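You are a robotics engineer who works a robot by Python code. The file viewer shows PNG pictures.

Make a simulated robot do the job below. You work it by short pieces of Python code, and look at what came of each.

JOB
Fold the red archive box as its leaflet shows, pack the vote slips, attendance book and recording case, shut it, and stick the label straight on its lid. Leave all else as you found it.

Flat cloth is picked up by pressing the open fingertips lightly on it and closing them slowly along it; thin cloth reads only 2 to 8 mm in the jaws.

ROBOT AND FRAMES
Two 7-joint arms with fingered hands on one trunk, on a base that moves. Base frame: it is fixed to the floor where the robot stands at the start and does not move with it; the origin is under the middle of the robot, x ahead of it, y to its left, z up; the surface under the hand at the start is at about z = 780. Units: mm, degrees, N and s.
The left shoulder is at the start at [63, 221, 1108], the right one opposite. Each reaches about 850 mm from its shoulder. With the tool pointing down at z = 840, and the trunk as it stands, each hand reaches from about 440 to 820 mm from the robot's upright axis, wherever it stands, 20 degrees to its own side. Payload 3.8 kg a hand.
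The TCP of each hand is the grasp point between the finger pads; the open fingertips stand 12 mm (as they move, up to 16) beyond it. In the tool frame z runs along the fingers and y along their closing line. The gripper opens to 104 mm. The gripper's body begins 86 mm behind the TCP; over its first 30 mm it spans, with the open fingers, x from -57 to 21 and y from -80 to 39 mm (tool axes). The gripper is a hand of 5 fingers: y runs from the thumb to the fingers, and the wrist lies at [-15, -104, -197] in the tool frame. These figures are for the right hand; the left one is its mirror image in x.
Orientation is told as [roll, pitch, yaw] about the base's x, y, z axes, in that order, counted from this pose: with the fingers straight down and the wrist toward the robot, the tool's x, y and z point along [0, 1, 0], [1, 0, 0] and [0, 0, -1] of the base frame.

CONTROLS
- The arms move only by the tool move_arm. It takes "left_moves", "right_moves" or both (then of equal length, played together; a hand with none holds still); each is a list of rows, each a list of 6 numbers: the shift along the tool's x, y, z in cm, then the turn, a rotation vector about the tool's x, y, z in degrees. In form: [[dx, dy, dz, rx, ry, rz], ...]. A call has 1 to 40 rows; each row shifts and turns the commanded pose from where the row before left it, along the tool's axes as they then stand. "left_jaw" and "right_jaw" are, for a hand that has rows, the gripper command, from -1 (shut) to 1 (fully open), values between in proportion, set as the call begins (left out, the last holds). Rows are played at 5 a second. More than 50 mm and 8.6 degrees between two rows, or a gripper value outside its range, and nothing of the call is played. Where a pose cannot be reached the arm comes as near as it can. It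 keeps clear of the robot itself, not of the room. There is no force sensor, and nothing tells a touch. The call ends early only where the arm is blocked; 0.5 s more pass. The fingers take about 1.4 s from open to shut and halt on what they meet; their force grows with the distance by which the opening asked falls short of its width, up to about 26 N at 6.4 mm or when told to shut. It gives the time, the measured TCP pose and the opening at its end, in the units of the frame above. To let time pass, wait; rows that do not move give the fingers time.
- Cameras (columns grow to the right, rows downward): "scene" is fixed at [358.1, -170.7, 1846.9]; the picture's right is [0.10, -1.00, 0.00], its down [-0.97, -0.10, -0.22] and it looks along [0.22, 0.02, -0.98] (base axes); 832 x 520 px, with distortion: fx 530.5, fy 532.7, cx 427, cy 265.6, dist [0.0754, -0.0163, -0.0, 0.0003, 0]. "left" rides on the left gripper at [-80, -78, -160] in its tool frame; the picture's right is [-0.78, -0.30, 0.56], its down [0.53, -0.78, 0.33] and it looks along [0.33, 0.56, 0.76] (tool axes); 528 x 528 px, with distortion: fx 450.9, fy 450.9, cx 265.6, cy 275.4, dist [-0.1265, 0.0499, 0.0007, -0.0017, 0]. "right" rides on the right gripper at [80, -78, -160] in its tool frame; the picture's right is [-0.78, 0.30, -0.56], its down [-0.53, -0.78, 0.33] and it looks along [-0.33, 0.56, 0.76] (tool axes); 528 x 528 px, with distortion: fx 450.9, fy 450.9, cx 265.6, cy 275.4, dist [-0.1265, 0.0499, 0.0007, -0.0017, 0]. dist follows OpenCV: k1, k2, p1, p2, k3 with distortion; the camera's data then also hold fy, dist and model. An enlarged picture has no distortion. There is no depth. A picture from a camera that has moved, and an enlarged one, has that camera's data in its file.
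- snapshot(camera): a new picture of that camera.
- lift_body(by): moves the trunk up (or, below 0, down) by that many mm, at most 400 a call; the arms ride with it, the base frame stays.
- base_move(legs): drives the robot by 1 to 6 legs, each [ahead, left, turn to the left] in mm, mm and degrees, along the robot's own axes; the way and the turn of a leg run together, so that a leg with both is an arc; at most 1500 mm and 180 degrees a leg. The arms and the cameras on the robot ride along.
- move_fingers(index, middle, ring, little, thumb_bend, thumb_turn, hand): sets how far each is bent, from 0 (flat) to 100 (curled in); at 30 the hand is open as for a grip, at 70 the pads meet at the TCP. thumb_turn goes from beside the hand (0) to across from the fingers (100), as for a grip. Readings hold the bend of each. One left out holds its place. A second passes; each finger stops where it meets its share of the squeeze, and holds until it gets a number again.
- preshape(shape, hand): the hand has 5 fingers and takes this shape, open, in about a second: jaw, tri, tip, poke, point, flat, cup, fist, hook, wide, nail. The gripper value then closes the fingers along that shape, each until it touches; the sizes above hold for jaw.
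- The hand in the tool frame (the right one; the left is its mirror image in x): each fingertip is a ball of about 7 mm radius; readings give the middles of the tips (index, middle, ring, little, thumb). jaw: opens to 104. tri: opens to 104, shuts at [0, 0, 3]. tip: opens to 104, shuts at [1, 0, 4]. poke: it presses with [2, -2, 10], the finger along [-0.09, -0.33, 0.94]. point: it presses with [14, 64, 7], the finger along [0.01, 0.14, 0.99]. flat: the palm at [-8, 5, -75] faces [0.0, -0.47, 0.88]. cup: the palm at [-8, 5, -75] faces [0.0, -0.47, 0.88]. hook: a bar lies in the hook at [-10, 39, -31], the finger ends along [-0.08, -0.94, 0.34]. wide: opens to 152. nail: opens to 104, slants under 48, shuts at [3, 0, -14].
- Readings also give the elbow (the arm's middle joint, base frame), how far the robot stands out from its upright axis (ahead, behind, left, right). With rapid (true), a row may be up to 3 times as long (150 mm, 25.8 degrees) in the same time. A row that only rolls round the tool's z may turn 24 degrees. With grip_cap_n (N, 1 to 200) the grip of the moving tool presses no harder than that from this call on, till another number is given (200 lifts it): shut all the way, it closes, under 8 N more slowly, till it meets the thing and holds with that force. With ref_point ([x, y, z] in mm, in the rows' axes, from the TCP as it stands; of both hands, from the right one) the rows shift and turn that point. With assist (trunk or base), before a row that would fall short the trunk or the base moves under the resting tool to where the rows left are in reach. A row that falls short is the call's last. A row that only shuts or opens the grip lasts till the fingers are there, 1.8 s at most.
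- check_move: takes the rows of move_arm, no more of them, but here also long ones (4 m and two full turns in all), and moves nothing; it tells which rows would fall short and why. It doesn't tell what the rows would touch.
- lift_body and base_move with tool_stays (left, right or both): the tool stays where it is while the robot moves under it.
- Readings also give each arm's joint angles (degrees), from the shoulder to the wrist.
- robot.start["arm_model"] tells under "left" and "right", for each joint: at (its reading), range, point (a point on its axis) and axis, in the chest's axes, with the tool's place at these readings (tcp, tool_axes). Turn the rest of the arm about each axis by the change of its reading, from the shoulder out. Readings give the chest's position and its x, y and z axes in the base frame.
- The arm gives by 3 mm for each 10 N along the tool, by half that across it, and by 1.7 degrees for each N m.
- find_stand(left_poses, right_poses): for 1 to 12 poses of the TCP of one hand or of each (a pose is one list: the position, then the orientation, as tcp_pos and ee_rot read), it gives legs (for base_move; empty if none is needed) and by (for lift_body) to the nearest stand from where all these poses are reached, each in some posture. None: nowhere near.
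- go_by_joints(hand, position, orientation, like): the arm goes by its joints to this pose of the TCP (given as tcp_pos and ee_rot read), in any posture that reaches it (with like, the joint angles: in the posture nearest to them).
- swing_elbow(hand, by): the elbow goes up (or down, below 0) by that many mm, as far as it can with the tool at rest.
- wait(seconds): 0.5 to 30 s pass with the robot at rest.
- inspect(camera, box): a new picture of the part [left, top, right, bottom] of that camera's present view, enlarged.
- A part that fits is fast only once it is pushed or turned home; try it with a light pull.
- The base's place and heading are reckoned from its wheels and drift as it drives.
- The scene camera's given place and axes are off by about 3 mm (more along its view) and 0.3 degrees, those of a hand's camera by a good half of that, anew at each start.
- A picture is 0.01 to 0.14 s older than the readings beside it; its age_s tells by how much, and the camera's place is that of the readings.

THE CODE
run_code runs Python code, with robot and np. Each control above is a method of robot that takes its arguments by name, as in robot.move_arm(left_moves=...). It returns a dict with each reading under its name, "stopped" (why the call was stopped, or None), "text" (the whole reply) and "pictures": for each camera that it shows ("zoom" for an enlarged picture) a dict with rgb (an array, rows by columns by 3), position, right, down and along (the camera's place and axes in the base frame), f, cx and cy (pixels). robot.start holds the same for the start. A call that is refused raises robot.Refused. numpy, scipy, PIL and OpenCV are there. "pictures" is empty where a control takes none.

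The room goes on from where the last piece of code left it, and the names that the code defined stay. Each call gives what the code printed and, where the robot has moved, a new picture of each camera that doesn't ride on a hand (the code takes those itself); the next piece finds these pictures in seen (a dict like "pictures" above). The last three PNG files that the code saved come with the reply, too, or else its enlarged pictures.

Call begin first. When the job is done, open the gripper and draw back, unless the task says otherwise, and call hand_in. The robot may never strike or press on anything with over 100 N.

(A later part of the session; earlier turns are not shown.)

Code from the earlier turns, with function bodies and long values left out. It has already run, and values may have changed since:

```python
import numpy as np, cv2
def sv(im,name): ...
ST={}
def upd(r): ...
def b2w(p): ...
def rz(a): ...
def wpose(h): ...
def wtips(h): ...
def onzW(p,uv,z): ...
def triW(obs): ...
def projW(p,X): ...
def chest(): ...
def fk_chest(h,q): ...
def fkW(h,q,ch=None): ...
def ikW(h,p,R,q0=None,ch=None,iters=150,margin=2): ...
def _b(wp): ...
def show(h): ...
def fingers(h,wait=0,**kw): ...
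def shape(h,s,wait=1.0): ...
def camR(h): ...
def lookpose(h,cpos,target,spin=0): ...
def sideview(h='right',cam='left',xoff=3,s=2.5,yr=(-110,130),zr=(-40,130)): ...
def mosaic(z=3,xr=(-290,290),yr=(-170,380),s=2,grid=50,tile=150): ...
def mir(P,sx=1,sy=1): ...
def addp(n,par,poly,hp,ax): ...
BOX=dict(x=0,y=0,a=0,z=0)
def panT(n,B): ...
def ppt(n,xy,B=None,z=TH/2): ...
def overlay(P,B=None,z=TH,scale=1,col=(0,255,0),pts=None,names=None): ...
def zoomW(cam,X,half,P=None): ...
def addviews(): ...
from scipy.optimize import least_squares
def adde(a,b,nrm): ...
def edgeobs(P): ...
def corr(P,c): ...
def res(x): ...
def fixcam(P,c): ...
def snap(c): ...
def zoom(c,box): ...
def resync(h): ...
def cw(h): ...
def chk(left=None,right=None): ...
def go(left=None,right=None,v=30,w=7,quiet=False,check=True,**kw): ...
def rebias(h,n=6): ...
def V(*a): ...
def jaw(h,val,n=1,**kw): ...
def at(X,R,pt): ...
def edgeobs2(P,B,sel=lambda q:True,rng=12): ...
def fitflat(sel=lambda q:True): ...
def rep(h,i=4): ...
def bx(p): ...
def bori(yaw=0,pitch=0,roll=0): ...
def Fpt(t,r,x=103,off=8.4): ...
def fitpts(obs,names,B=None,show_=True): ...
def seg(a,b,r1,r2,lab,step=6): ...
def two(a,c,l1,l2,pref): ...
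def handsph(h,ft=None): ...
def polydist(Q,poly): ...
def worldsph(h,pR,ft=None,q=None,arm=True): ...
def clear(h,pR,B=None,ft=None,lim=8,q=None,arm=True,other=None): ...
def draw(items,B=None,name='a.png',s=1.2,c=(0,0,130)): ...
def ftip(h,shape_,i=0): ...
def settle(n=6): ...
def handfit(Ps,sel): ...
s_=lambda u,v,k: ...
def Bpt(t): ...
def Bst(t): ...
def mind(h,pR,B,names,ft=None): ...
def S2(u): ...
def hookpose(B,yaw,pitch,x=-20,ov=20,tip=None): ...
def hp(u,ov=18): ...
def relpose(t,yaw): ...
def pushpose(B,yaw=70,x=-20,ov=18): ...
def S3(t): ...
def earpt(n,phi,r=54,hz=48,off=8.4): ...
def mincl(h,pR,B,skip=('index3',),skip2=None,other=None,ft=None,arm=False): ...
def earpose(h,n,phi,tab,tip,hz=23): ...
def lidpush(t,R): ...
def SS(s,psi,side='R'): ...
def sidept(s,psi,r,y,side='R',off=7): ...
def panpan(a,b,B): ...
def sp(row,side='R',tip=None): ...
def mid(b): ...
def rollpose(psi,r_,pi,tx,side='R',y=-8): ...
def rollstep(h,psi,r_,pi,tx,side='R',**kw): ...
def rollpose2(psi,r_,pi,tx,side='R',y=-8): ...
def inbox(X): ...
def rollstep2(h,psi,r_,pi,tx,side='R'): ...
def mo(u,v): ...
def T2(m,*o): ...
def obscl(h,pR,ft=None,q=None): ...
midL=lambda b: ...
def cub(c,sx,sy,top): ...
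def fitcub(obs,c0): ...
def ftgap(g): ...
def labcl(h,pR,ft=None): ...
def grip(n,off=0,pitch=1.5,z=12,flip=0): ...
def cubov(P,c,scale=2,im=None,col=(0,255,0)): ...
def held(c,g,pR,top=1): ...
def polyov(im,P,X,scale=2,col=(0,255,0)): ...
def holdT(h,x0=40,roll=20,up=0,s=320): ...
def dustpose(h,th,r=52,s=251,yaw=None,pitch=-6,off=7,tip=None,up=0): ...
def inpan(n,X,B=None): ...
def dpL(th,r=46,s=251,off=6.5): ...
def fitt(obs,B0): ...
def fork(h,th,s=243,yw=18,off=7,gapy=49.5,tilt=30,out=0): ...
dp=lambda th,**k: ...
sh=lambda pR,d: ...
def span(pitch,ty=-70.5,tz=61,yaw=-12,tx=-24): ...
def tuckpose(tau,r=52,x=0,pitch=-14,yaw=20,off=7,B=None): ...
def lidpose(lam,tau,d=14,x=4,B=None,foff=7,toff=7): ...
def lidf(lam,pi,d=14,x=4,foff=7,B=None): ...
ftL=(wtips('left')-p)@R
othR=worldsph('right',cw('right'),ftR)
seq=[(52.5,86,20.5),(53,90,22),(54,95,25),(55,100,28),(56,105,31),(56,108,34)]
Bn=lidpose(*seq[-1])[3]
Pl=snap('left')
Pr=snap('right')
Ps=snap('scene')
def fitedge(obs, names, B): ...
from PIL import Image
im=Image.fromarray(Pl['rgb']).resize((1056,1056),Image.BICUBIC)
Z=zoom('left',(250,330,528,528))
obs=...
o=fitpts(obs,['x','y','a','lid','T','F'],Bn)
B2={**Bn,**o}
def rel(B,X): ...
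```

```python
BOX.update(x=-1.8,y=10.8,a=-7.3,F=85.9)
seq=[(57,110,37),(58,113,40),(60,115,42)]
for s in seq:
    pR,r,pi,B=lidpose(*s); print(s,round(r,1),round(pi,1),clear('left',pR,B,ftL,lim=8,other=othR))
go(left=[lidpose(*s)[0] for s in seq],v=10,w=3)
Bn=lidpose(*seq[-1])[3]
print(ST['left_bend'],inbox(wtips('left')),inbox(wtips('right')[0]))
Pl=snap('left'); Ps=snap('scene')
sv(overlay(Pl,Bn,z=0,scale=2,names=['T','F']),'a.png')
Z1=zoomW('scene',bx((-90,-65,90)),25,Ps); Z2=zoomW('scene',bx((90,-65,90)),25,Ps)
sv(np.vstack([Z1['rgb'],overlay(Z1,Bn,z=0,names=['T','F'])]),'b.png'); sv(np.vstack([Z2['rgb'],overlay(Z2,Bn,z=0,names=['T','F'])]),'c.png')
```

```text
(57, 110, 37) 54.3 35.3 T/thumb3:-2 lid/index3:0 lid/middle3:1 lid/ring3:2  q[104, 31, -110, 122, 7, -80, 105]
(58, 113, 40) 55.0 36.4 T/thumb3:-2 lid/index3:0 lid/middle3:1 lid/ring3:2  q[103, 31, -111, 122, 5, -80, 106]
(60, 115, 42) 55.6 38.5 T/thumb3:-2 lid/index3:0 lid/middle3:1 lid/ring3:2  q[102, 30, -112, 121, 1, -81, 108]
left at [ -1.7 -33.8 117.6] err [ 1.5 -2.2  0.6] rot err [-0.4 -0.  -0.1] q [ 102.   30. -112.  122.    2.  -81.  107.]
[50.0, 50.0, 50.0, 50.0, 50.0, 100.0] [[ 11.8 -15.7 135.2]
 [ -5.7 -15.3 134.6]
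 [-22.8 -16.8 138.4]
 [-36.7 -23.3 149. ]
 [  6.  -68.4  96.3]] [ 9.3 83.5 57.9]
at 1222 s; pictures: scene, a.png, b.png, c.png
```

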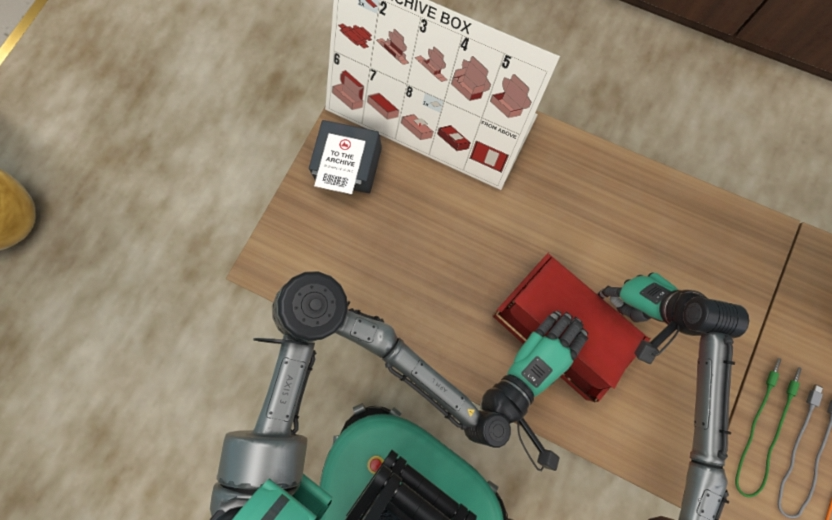

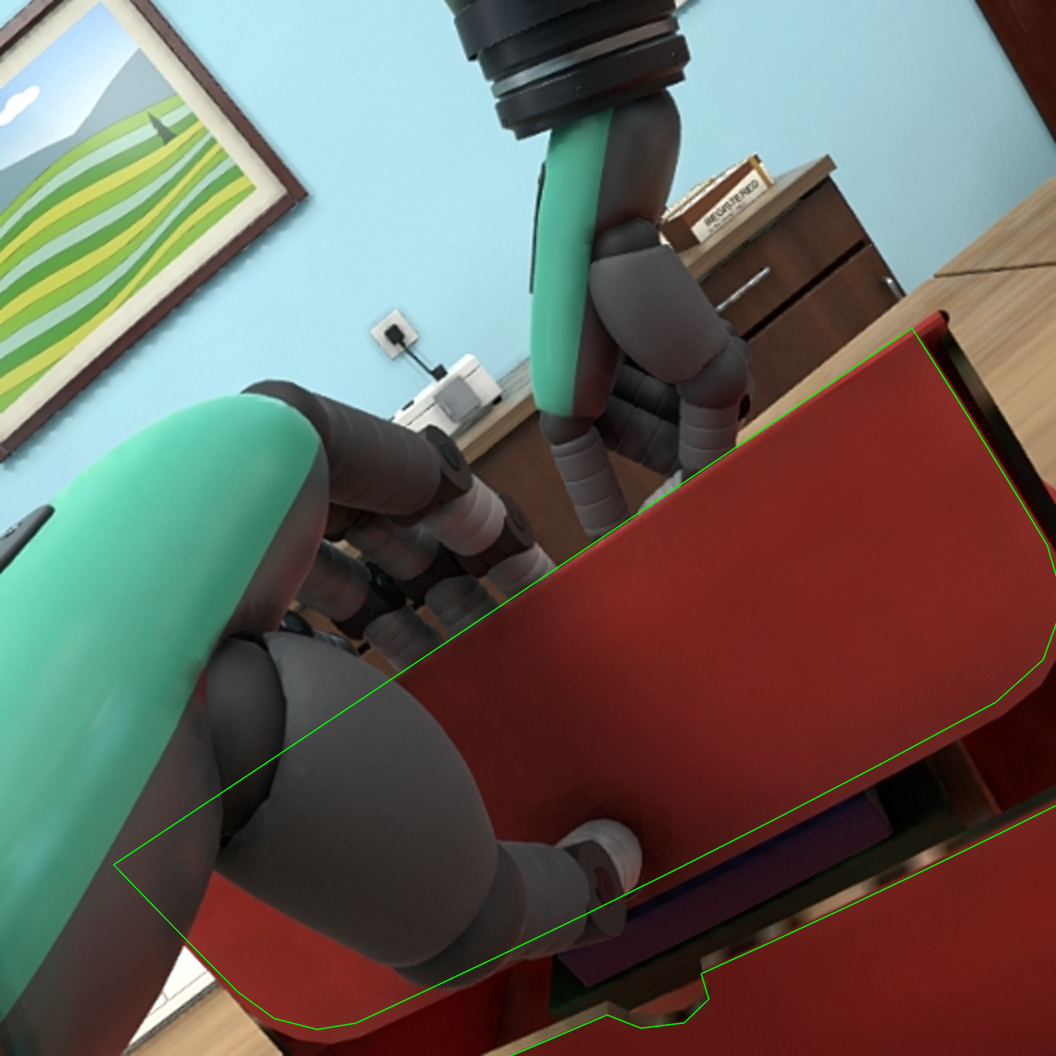

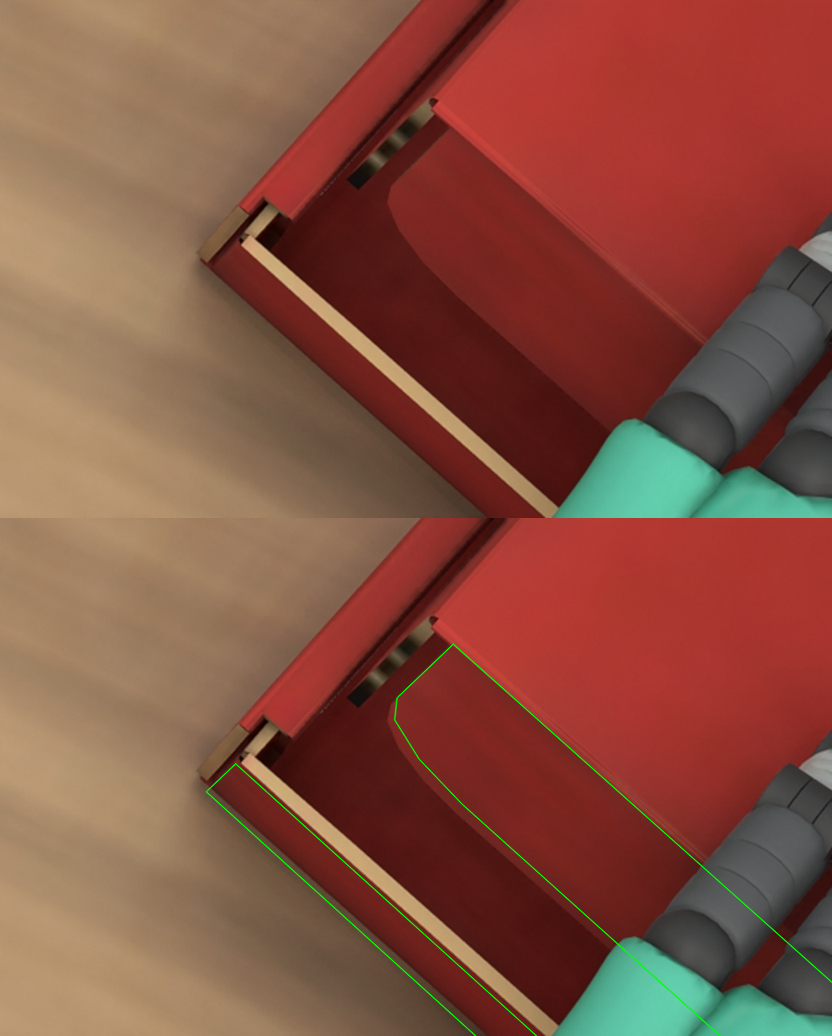

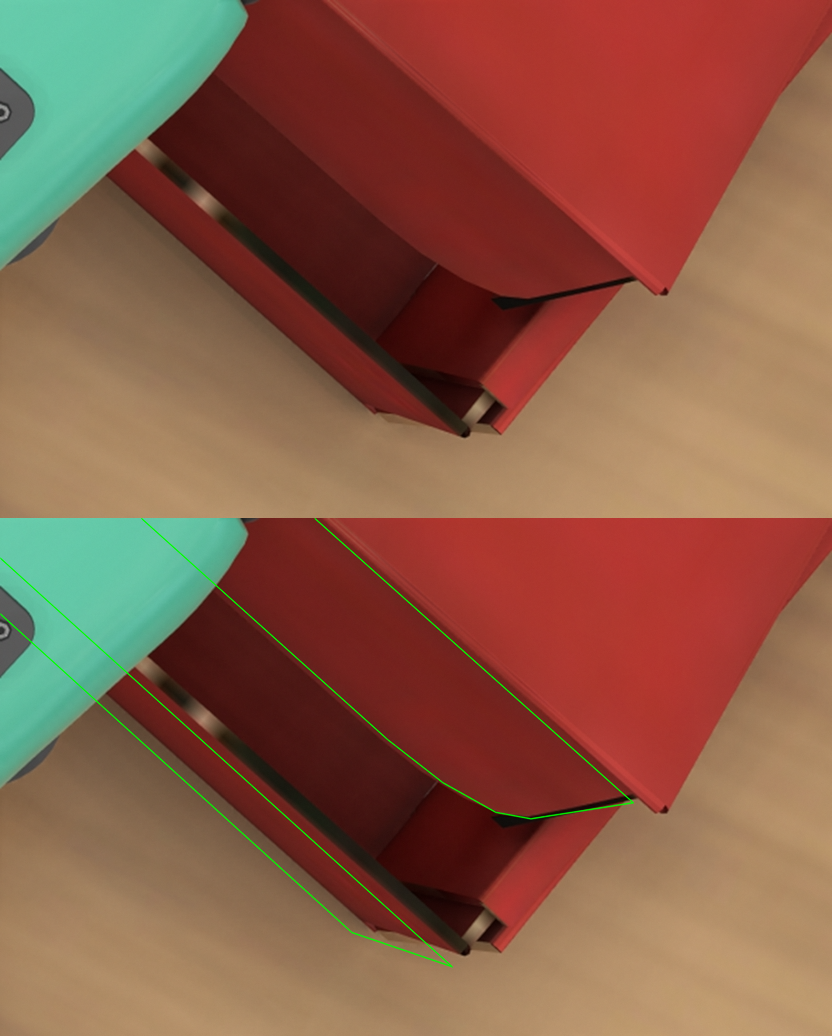

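```python
seq=[(63,114,43),(66,112,44),(68,110,45),(70,108,46),(72,105,46),(74,102,46)]
for s in seq:
    pR,r,pi,B=lidpose(*s); print(s,round(r,1),round(pi,1),inbox(ppt('T',(0,363),B,0)),clear('left',pR,B,ftL,lim=8,other=othR))
go(left=[lidpose(*s)[0] for s in seq[:3]],v=10,w=3)
Bn=lidpose(*seq[2])[3]
print(ST['left_bend'],inbox(wtips('left')),inbox(wtips('right')[0]))
Pl=snap('left'); Ps=snap('scene')
sv(overlay(Pl,Bn,z=0,scale=2,names=['T','F']),'a.png')
Z1=zoomW('scene',bx((-90,-65,90)),25,Ps); Z2=zoomW('scene',bx((90,-65,90)),25,Ps)
sv(np.vstack([Z1['rgb'],Z2['rgb']]),'b.png')
```

```text
(63, 114, 43) 54.1 39.1 [ -0.  -62.8  74.8] T/thumb3:-2 lid/index3:0 lid/middle3:1 lid/ring3:2  q[101, 30, -113, 121, 0, -82, 108]
(66, 112, 44) 51.5 38.5 [  0.  -65.   67.8] T/thumb3:-2 lid/index3:0 lid/middle3:1 lid/ring3:3 F/thumb3:6  q[100, 30, -113, 121, 0, -82, 108]
(68, 110, 45) 48.8 36.8 [ -0. -67.  63.] T/thumb3:-2 lid/index3:0 lid/middle3:1 lid/ring3:3 F/thumb3:4  q[101, 30, -113, 121, 2, -81, 107]
(70, 108, 46) 45.9 35.1 [ -0.  -68.8  58.2] T/thumb3:-2 lid/index3:0 lid/middle3:1 F/thumb3:2 lid/ring3:3  q[101, 30, -112, 121, 4, -80, 107]
(72, 105, 46) 43.1 33.7 [ -0.  -71.7  53.4] T/thumb3:-2 lid/index3:0 F/thumb3:1 lid/middle3:1 lid/ring3:3  q[101, 30, -112, 121, 5, -80, 106]
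(74, 102, 46) 40.5 32.5 [ -0.  -74.3  48.5] T/thumb3:-2 F/thumb3:-1 lid/index3:0 lid/middle3:1 lid/ring3:3  q[101, 30, -112, 121, 7, -79, 106]
left at [ -3.2 -38.6 103. ] err [ 0.7 -1.8 -0.9] rot err [ 0.4 -0.1 -0.2] q [ 101.   30. -113.  122.    1.  -81.  108.]
[49.0, 49.0, 50.0, 50.0, 50.0, 100.0] [[ 10.8 -19.7 119.9]
 [ -5.3 -19.1 120.1]
 [-23.6 -21.4 123.3]
 [-37.5 -27.7 134.1]
 [  4.7 -74.5  81.2]] [ 9.4 83.6 57.7]
at 1223 s; pictures: scene, a.png, b.png
```

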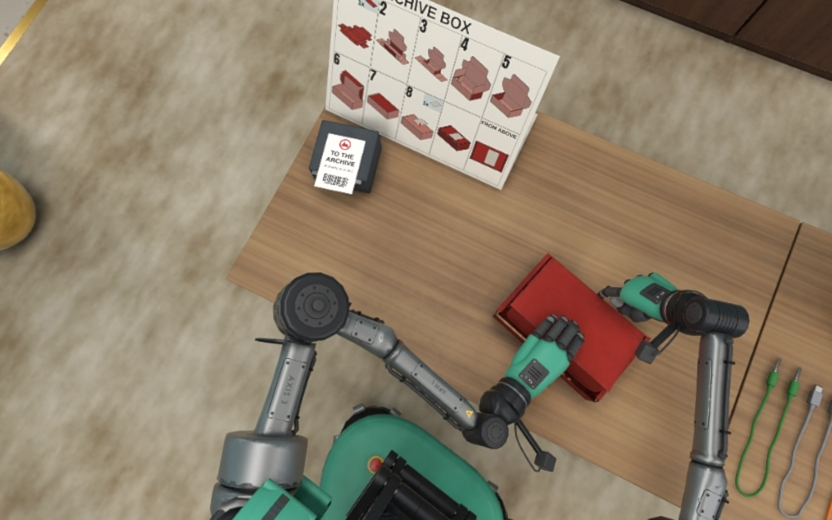

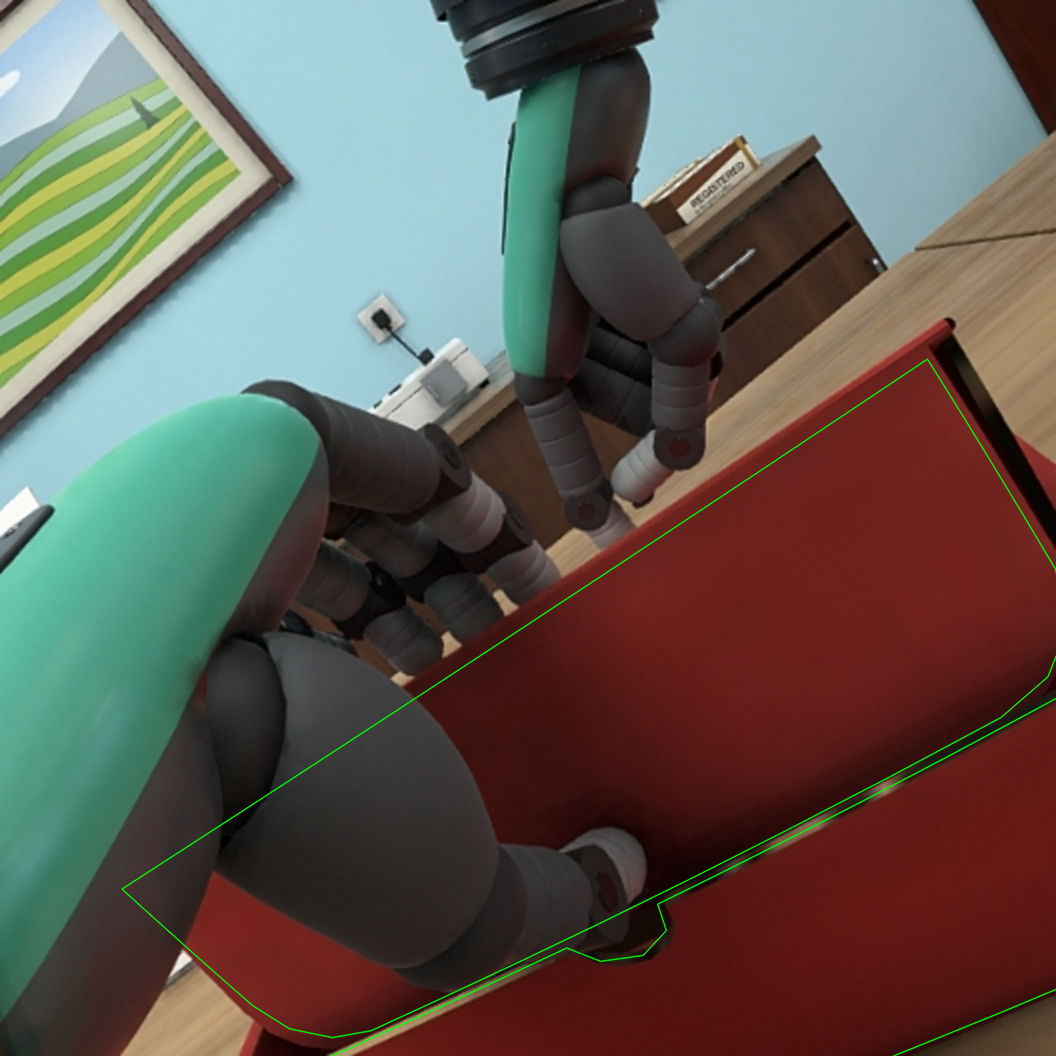

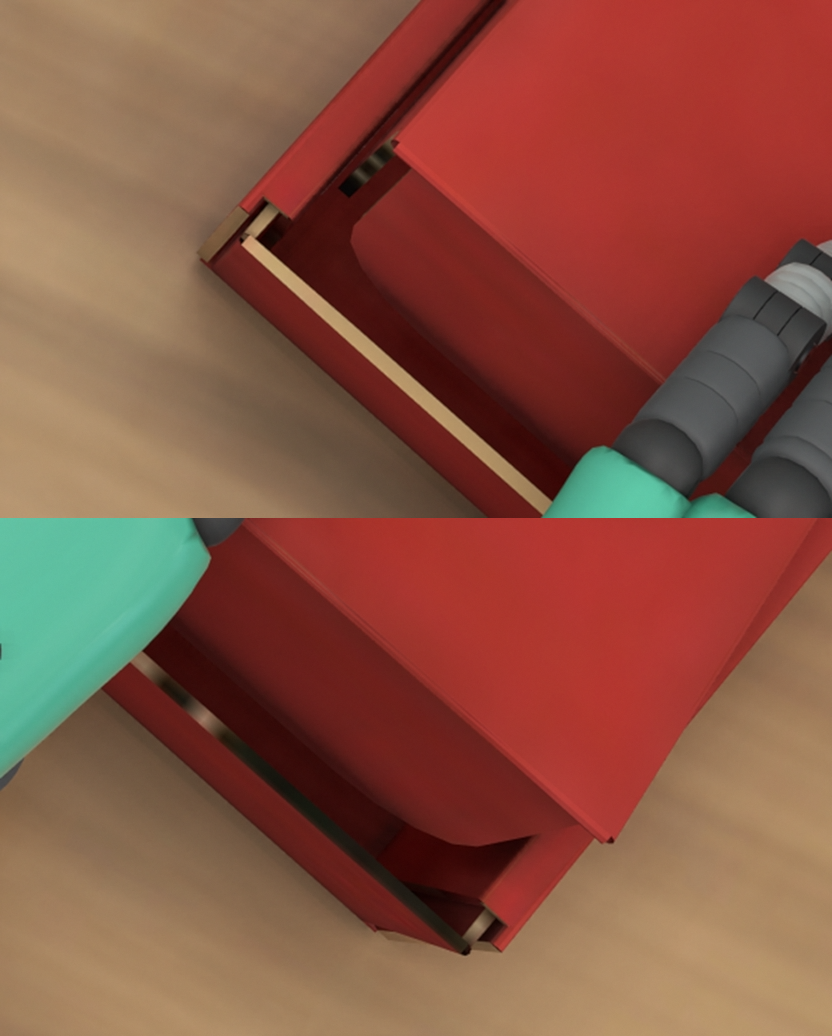

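```python
wps=[lidpose(70,108,45)[0],lidpose(72,105,44)[0],lidf(73,27,42),lidf(74,20,40),lidf(76,15,38)]
Bs=[lidpose(70,108,45)[3],lidpose(72,105,44)[3],lidpose(73,97,44)[3],lidpose(74,96,44)[3],lidpose(76,95,44)[3]]
for w_,B in zip(wps,Bs): print(inbox(w_[0]+w_[1]@ftL[4]),clear('left',w_,B,ftL,lim=8,other=othR))
go(left=wps,v=10,w=3)
Bn=Bs[-1]
print(ST['left_bend'],inbox(wtips('left')),inbox(wtips('right')[0]))
Pl=snap('left'); Ps=snap('scene')
sv(overlay(Pl,Bn,z=0,scale=2,names=['T','F']),'a.png')
Z1=zoomW('scene',bx((-90,-65,90)),25,Ps); Z2=zoomW('scene',bx((90,-65,90)),25,Ps)
sv(np.vstack([Z1['rgb'],Z2['rgb']]),'b.png')
```

```text
[  4.1 -73.1  80.2] T/thumb3:-2 lid/index3:0 F/thumb3:1 lid/middle3:1 lid/ring3:3  q[100, 30, -113, 121, 2, -81, 108]
[  4.1 -75.5  77.2] T/thumb3:-2 F/thumb3:-1 lid/index3:0 lid/middle3:1 lid/ring3:3  q[100, 30, -114, 122, 1, -82, 108]
[  4.1 -83.4  85.3] lid/index3:0 lid/middle3:1 T/thumb3:2 lid/ring3:3 F/thumb3:5  q[103, 31, -109, 122, 16, -78, 103]
[  4.1 -89.   91.5] lid/index3:0 lid/middle3:0 lid/ring3:4 T/thumb3:8  q[105, 31, -107, 120, 27, -75, 98]
[  4.1 -93.8  93.8] lid/index3:0 lid/middle3:0 lid/ring3:4  q[106, 31, -105, 119, 34, -74, 94]
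left at [ -4.1 -54.3 103.5] err [ 1.9 -1.2 -0.8] rot err [ 0.2  0.2 -0.2] q [ 106.   31. -105.  119.   34.  -74.   94.]
[50.0, 48.0, 50.0, 50.0, 52.0, 100.0] [[ 12.  -31.6 108.3]
 [ -4.6 -29.4 108.7]
 [-22.4 -31.5 112.1]
 [-36.3 -33.3 124.5]
 [  5.8 -93.6  94.8]] [ 8.1 82.3 57.5]
at 1226 s; pictures: scene, a.png, b.png
```

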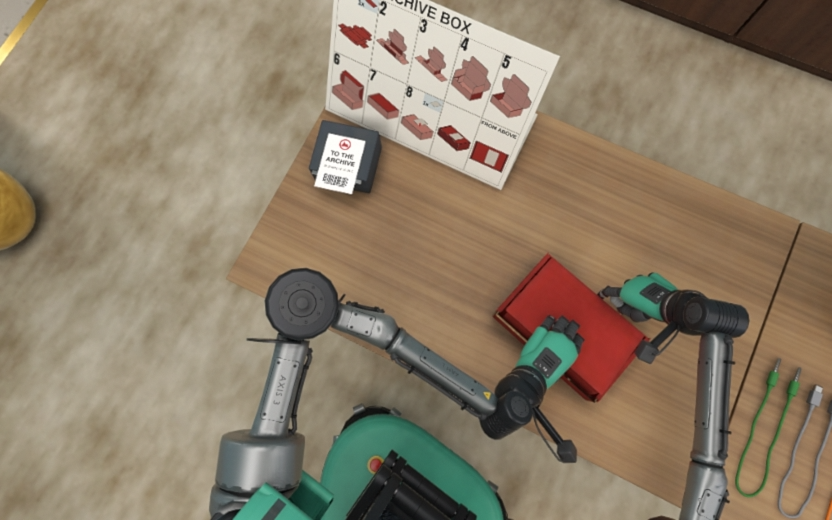

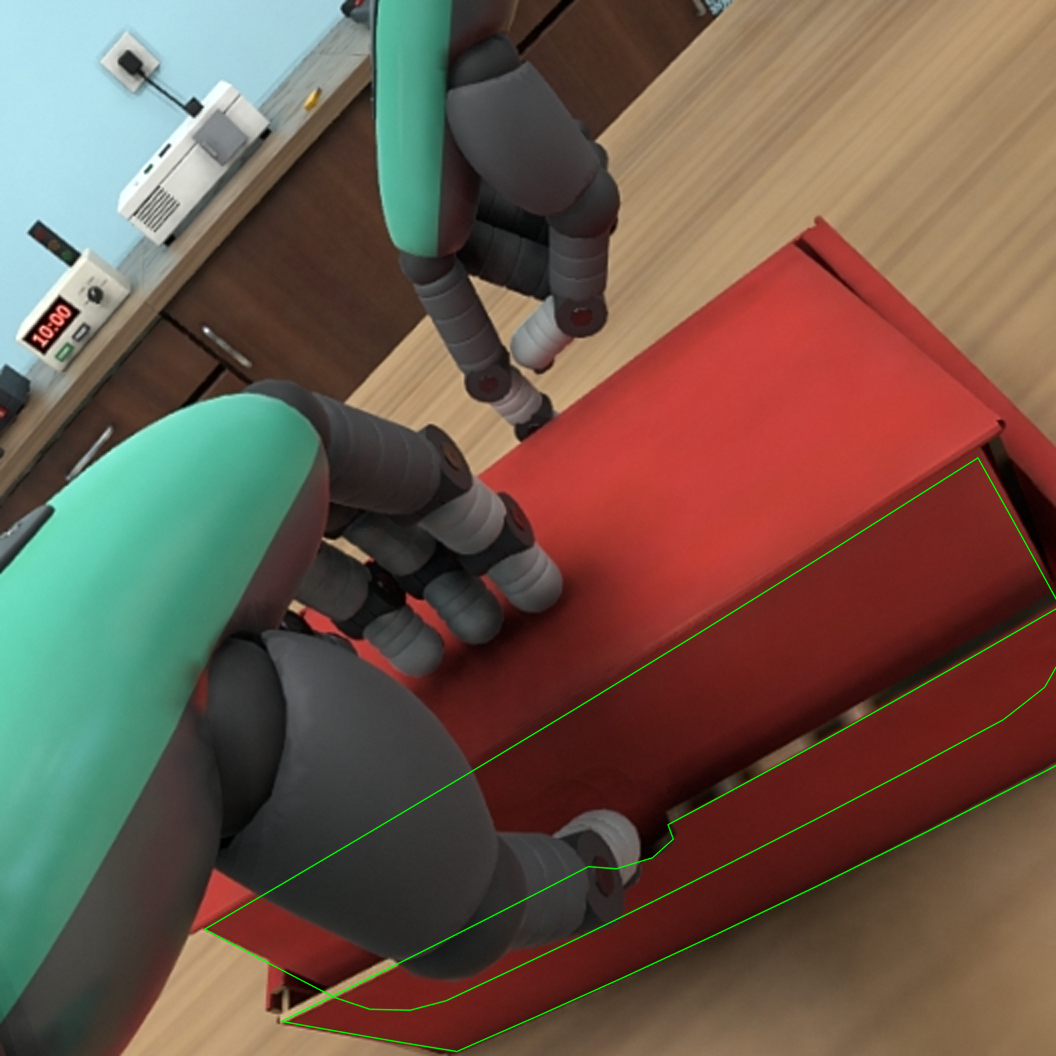

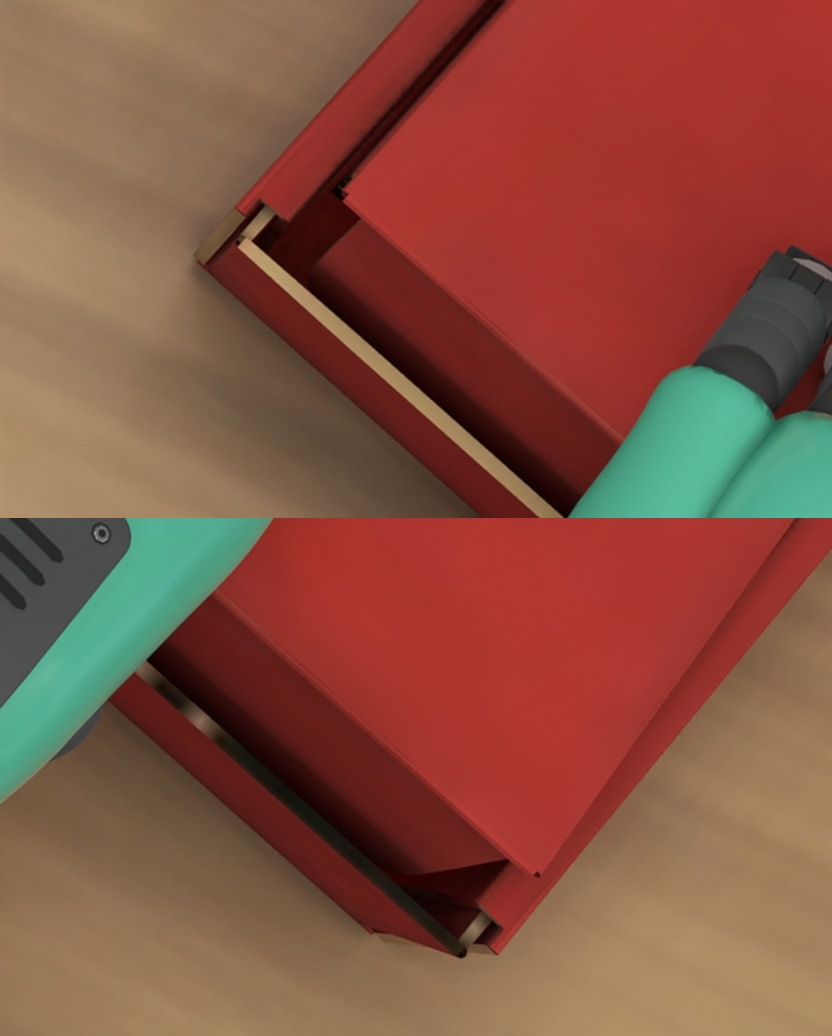

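```python
seq=[(80,12,35),(84,10,32),(87,8,30)]
wps=[lidf(*s) for s in seq]
go(left=wps,v=10,w=3)
Bn=lidpose(87,90,44)[3]
print(ST['left_bend'],inbox(wtips('left')),inbox(wtips('right')[0]))
Pl=snap('left'); Ps=snap('scene')
sv(overlay(Pl,Bn,z=0,scale=2,names=['lid','F']),'a.png')
Z1=zoomW('scene',bx((-90,-65,80)),25,Ps); Z2=zoomW('scene',bx((90,-65,80)),25,Ps)
sv(np.vstack([Z1['rgb'],Z2['rgb']]),'b.png')
```

```text
left at [ -5.  -64.9  87.3] err [ 2.6  1.1 -0.9] rot err [ 0.2  0.1 -0.3] q [ 105.   31. -104.  117.   42.  -73.   91.]
[50.0, 49.0, 50.0, 50.0, 52.0, 100.0] [[  12.6  -41.8   88. ]
 [  -4.1  -39.6   88.1]
 [ -21.9  -41.3   91.8]
 [ -35.8  -41.5  104.3]
 [   6.2 -105.1   82.1]] [ 8.2 82.1 57.6]
at 1227 s; pictures: scene, a.png, b.png
```

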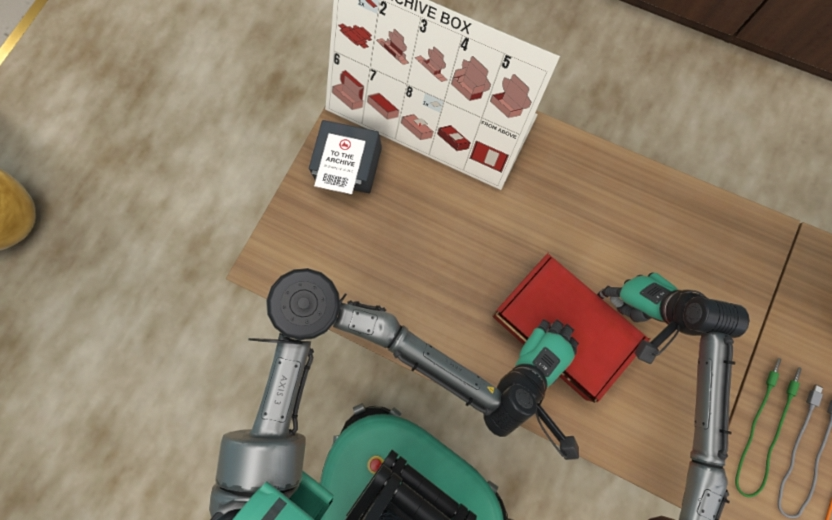

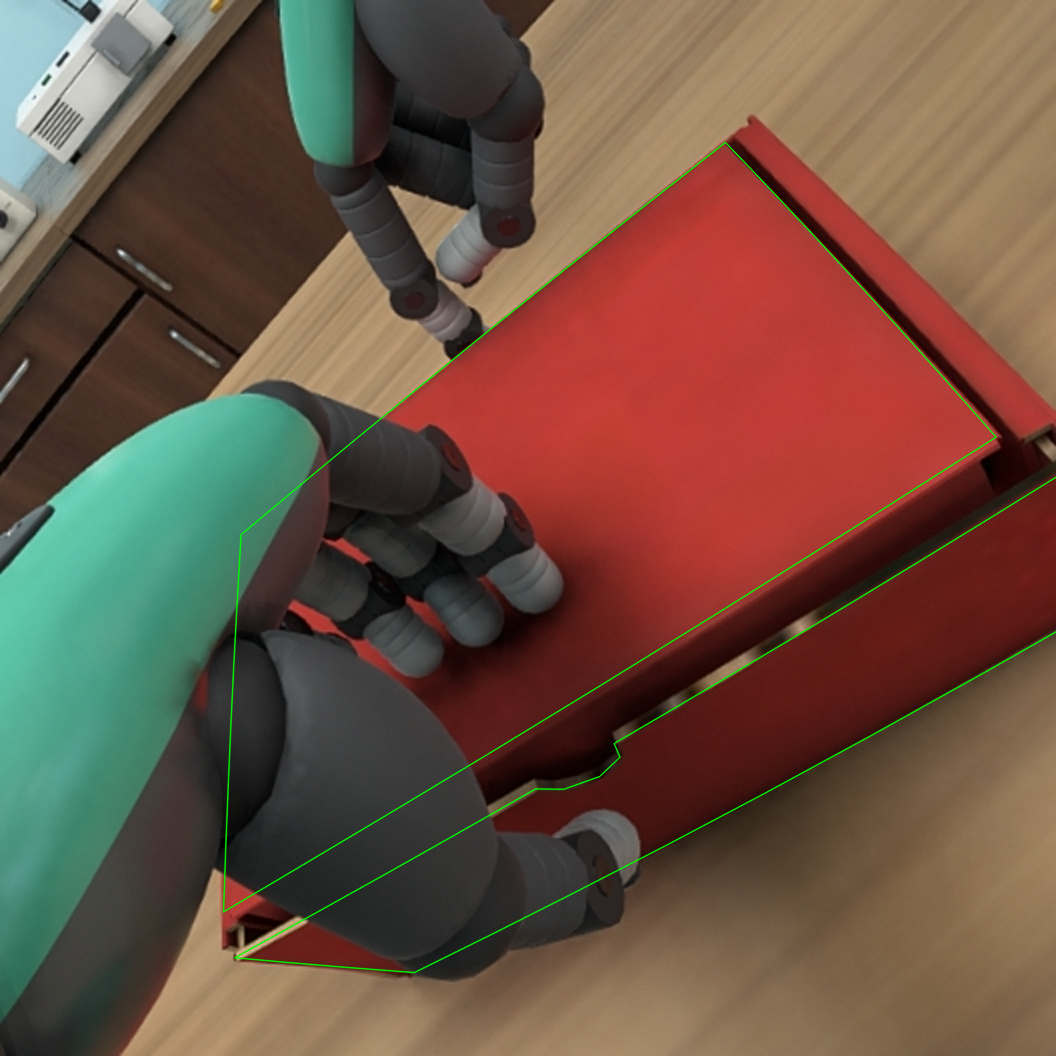

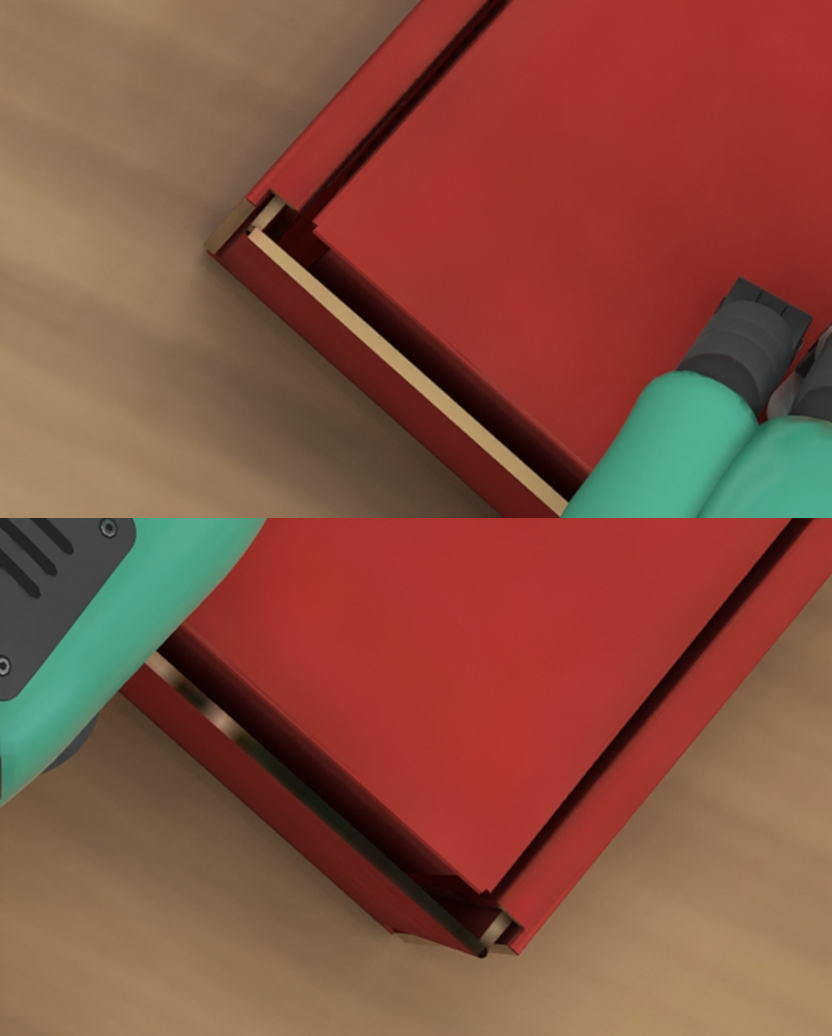

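```python
for lam in (89,90.5,92,93):
    go(left=[lidf(lam,8,29)],v=6,w=3)
    print(lam,ST['left_bend'],inbox(wtips('left'))[:2].ravel())
Bn=lidpose(91,90,44)[3]
Pl=snap('left'); Ps=snap('scene')
sv(overlay(Pl,Bn,z=0,scale=2,names=['lid','F']),'a.png')
Z1=zoomW('scene',bx((-90,-65,80)),25,Ps); Z2=zoomW('scene',bx((90,-65,80)),25,Ps)
sv(np.vstack([Z1['rgb'],Z2['rgb']]),'b.png')
```

```text
left at [ -6.8 -67.7  83.9] err [ 1.  -0.3 -0.2] rot err [ 0.3  0.1 -0.3] q [ 105.   31. -104.  118.   41.  -73.   91.]
89 [50.0, 49.0, 50.0, 50.0, 52.0, 100.0] [ 11.1 -44.9  84.7  -5.6 -42.7  84.8]
left at [ -6.5 -69.1  80.3] err [ 1.3 -1.5 -0.7] rot err [ 0.1 -0.  -0.3] q [ 105.   31. -105.  118.   40.  -73.   91.]
90.5 [50.0, 49.0, 50.0, 50.0, 52.0, 100.0] [ 11.5 -46.3  81.   -5.9 -45.2  81.9]
left at [ -8.  -67.4  78.1] err [-0.1  0.3  0.3] rot err [ 0.4  0.1 -0.2] q [ 104.   31. -105.  117.   40.  -73.   92.]
92 [50.0, 49.0, 50.0, 50.0, 52.0, 100.0] [  9.9 -44.8  78.9  -7.5 -43.7  79.9]
left at [ -7.9 -67.9  77.7] err [-0.1 -0.1  1.9] rot err [ 0.5  0.1 -0.2] q [ 104.   31. -105.  118.   39.  -73.   92.]
93 [50.0, 49.0, 50.0, 50.0, 52.0, 100.0] [  9.9 -45.2  78.6  -7.5 -44.2  79.6]
at 1230 s; pictures: scene, a.png, b.png
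```

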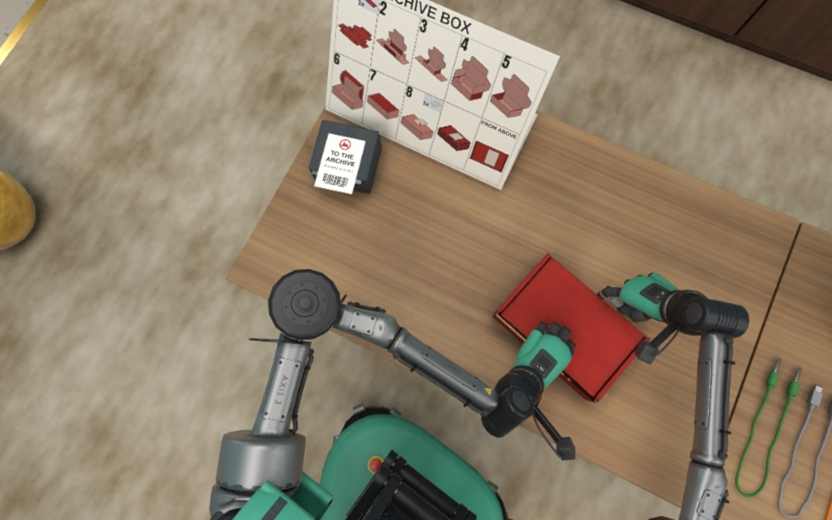

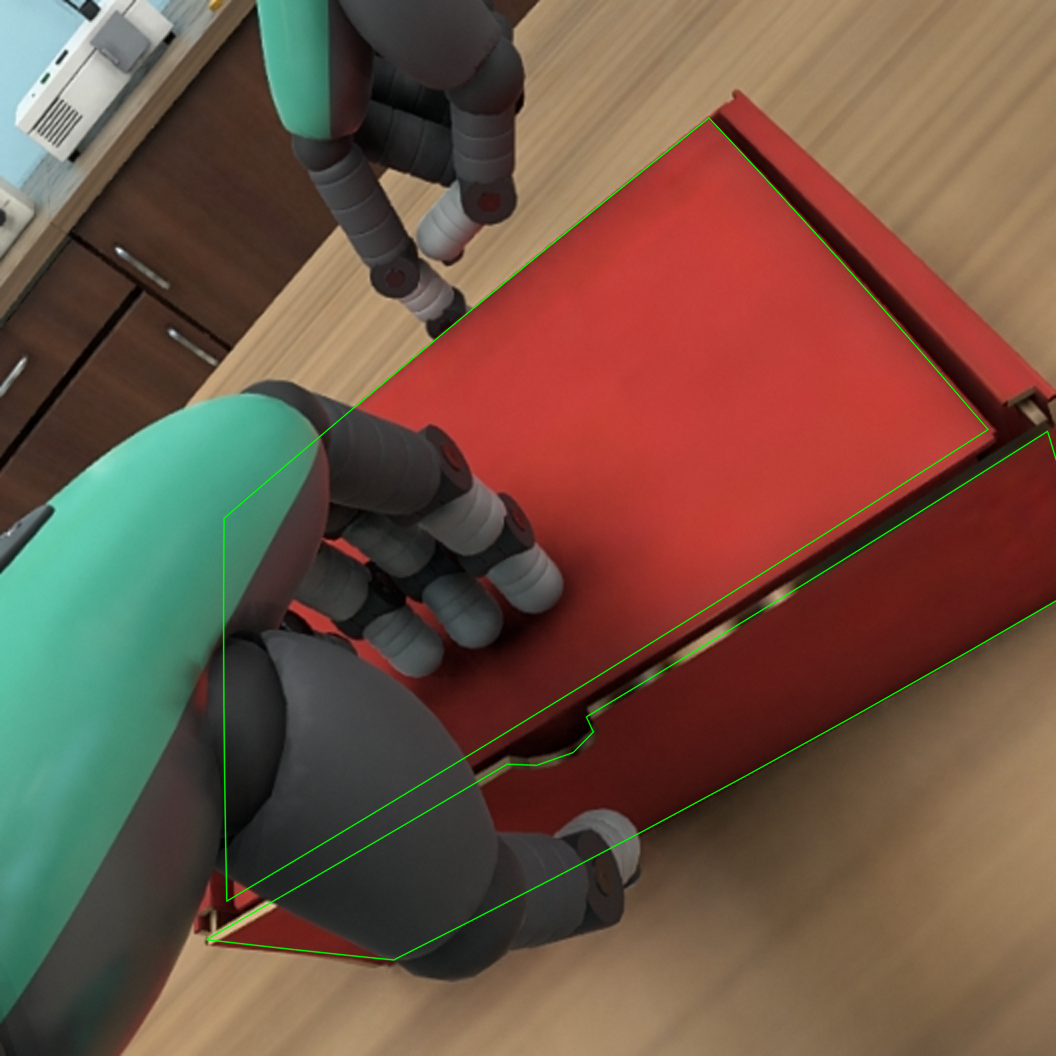

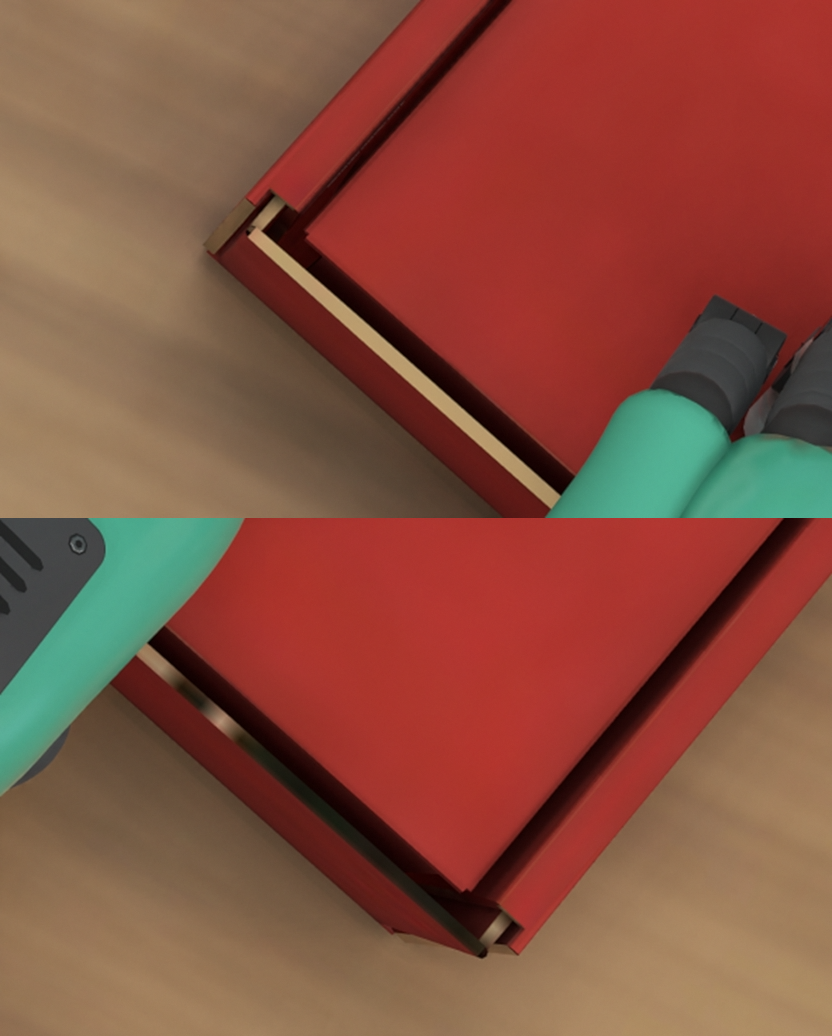

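```python
upd(robot.wait(seconds=2))
go(left=[lidf(91,8,29),lidf(89,8,29),lidf(86,8,29)],v=5,w=3)
upd(robot.wait(seconds=1))
print(ST['left_bend'],inbox(wtips('left'))[:2].ravel())
Pl=snap('left'); Ps=snap('scene')
sv(overlay(Pl,Bn,z=0,scale=2,names=['lid','F']),'a.png')
Z1=zoomW('scene',bx((-90,-65,80)),25,Ps); Z2=zoomW('scene',bx((90,-65,80)),25,Ps)
sv(np.vstack([Z1['rgb'],Z2['rgb']]),'b.png')
```

```text
left at [ -7.2 -67.3  88.6] err [ 0.5 -0.7 -1.7] rot err [ 0.2 -0.  -0.3] q [ 105.   31. -104.  117.   42.  -73.   91.]
[50.0, 50.0, 50.0, 50.0, 52.0, 100.0] [ 10.5 -44.4  89.4  -5.8 -44.9  89.2]
at 1234 s; pictures: scene, a.png, b.png
```

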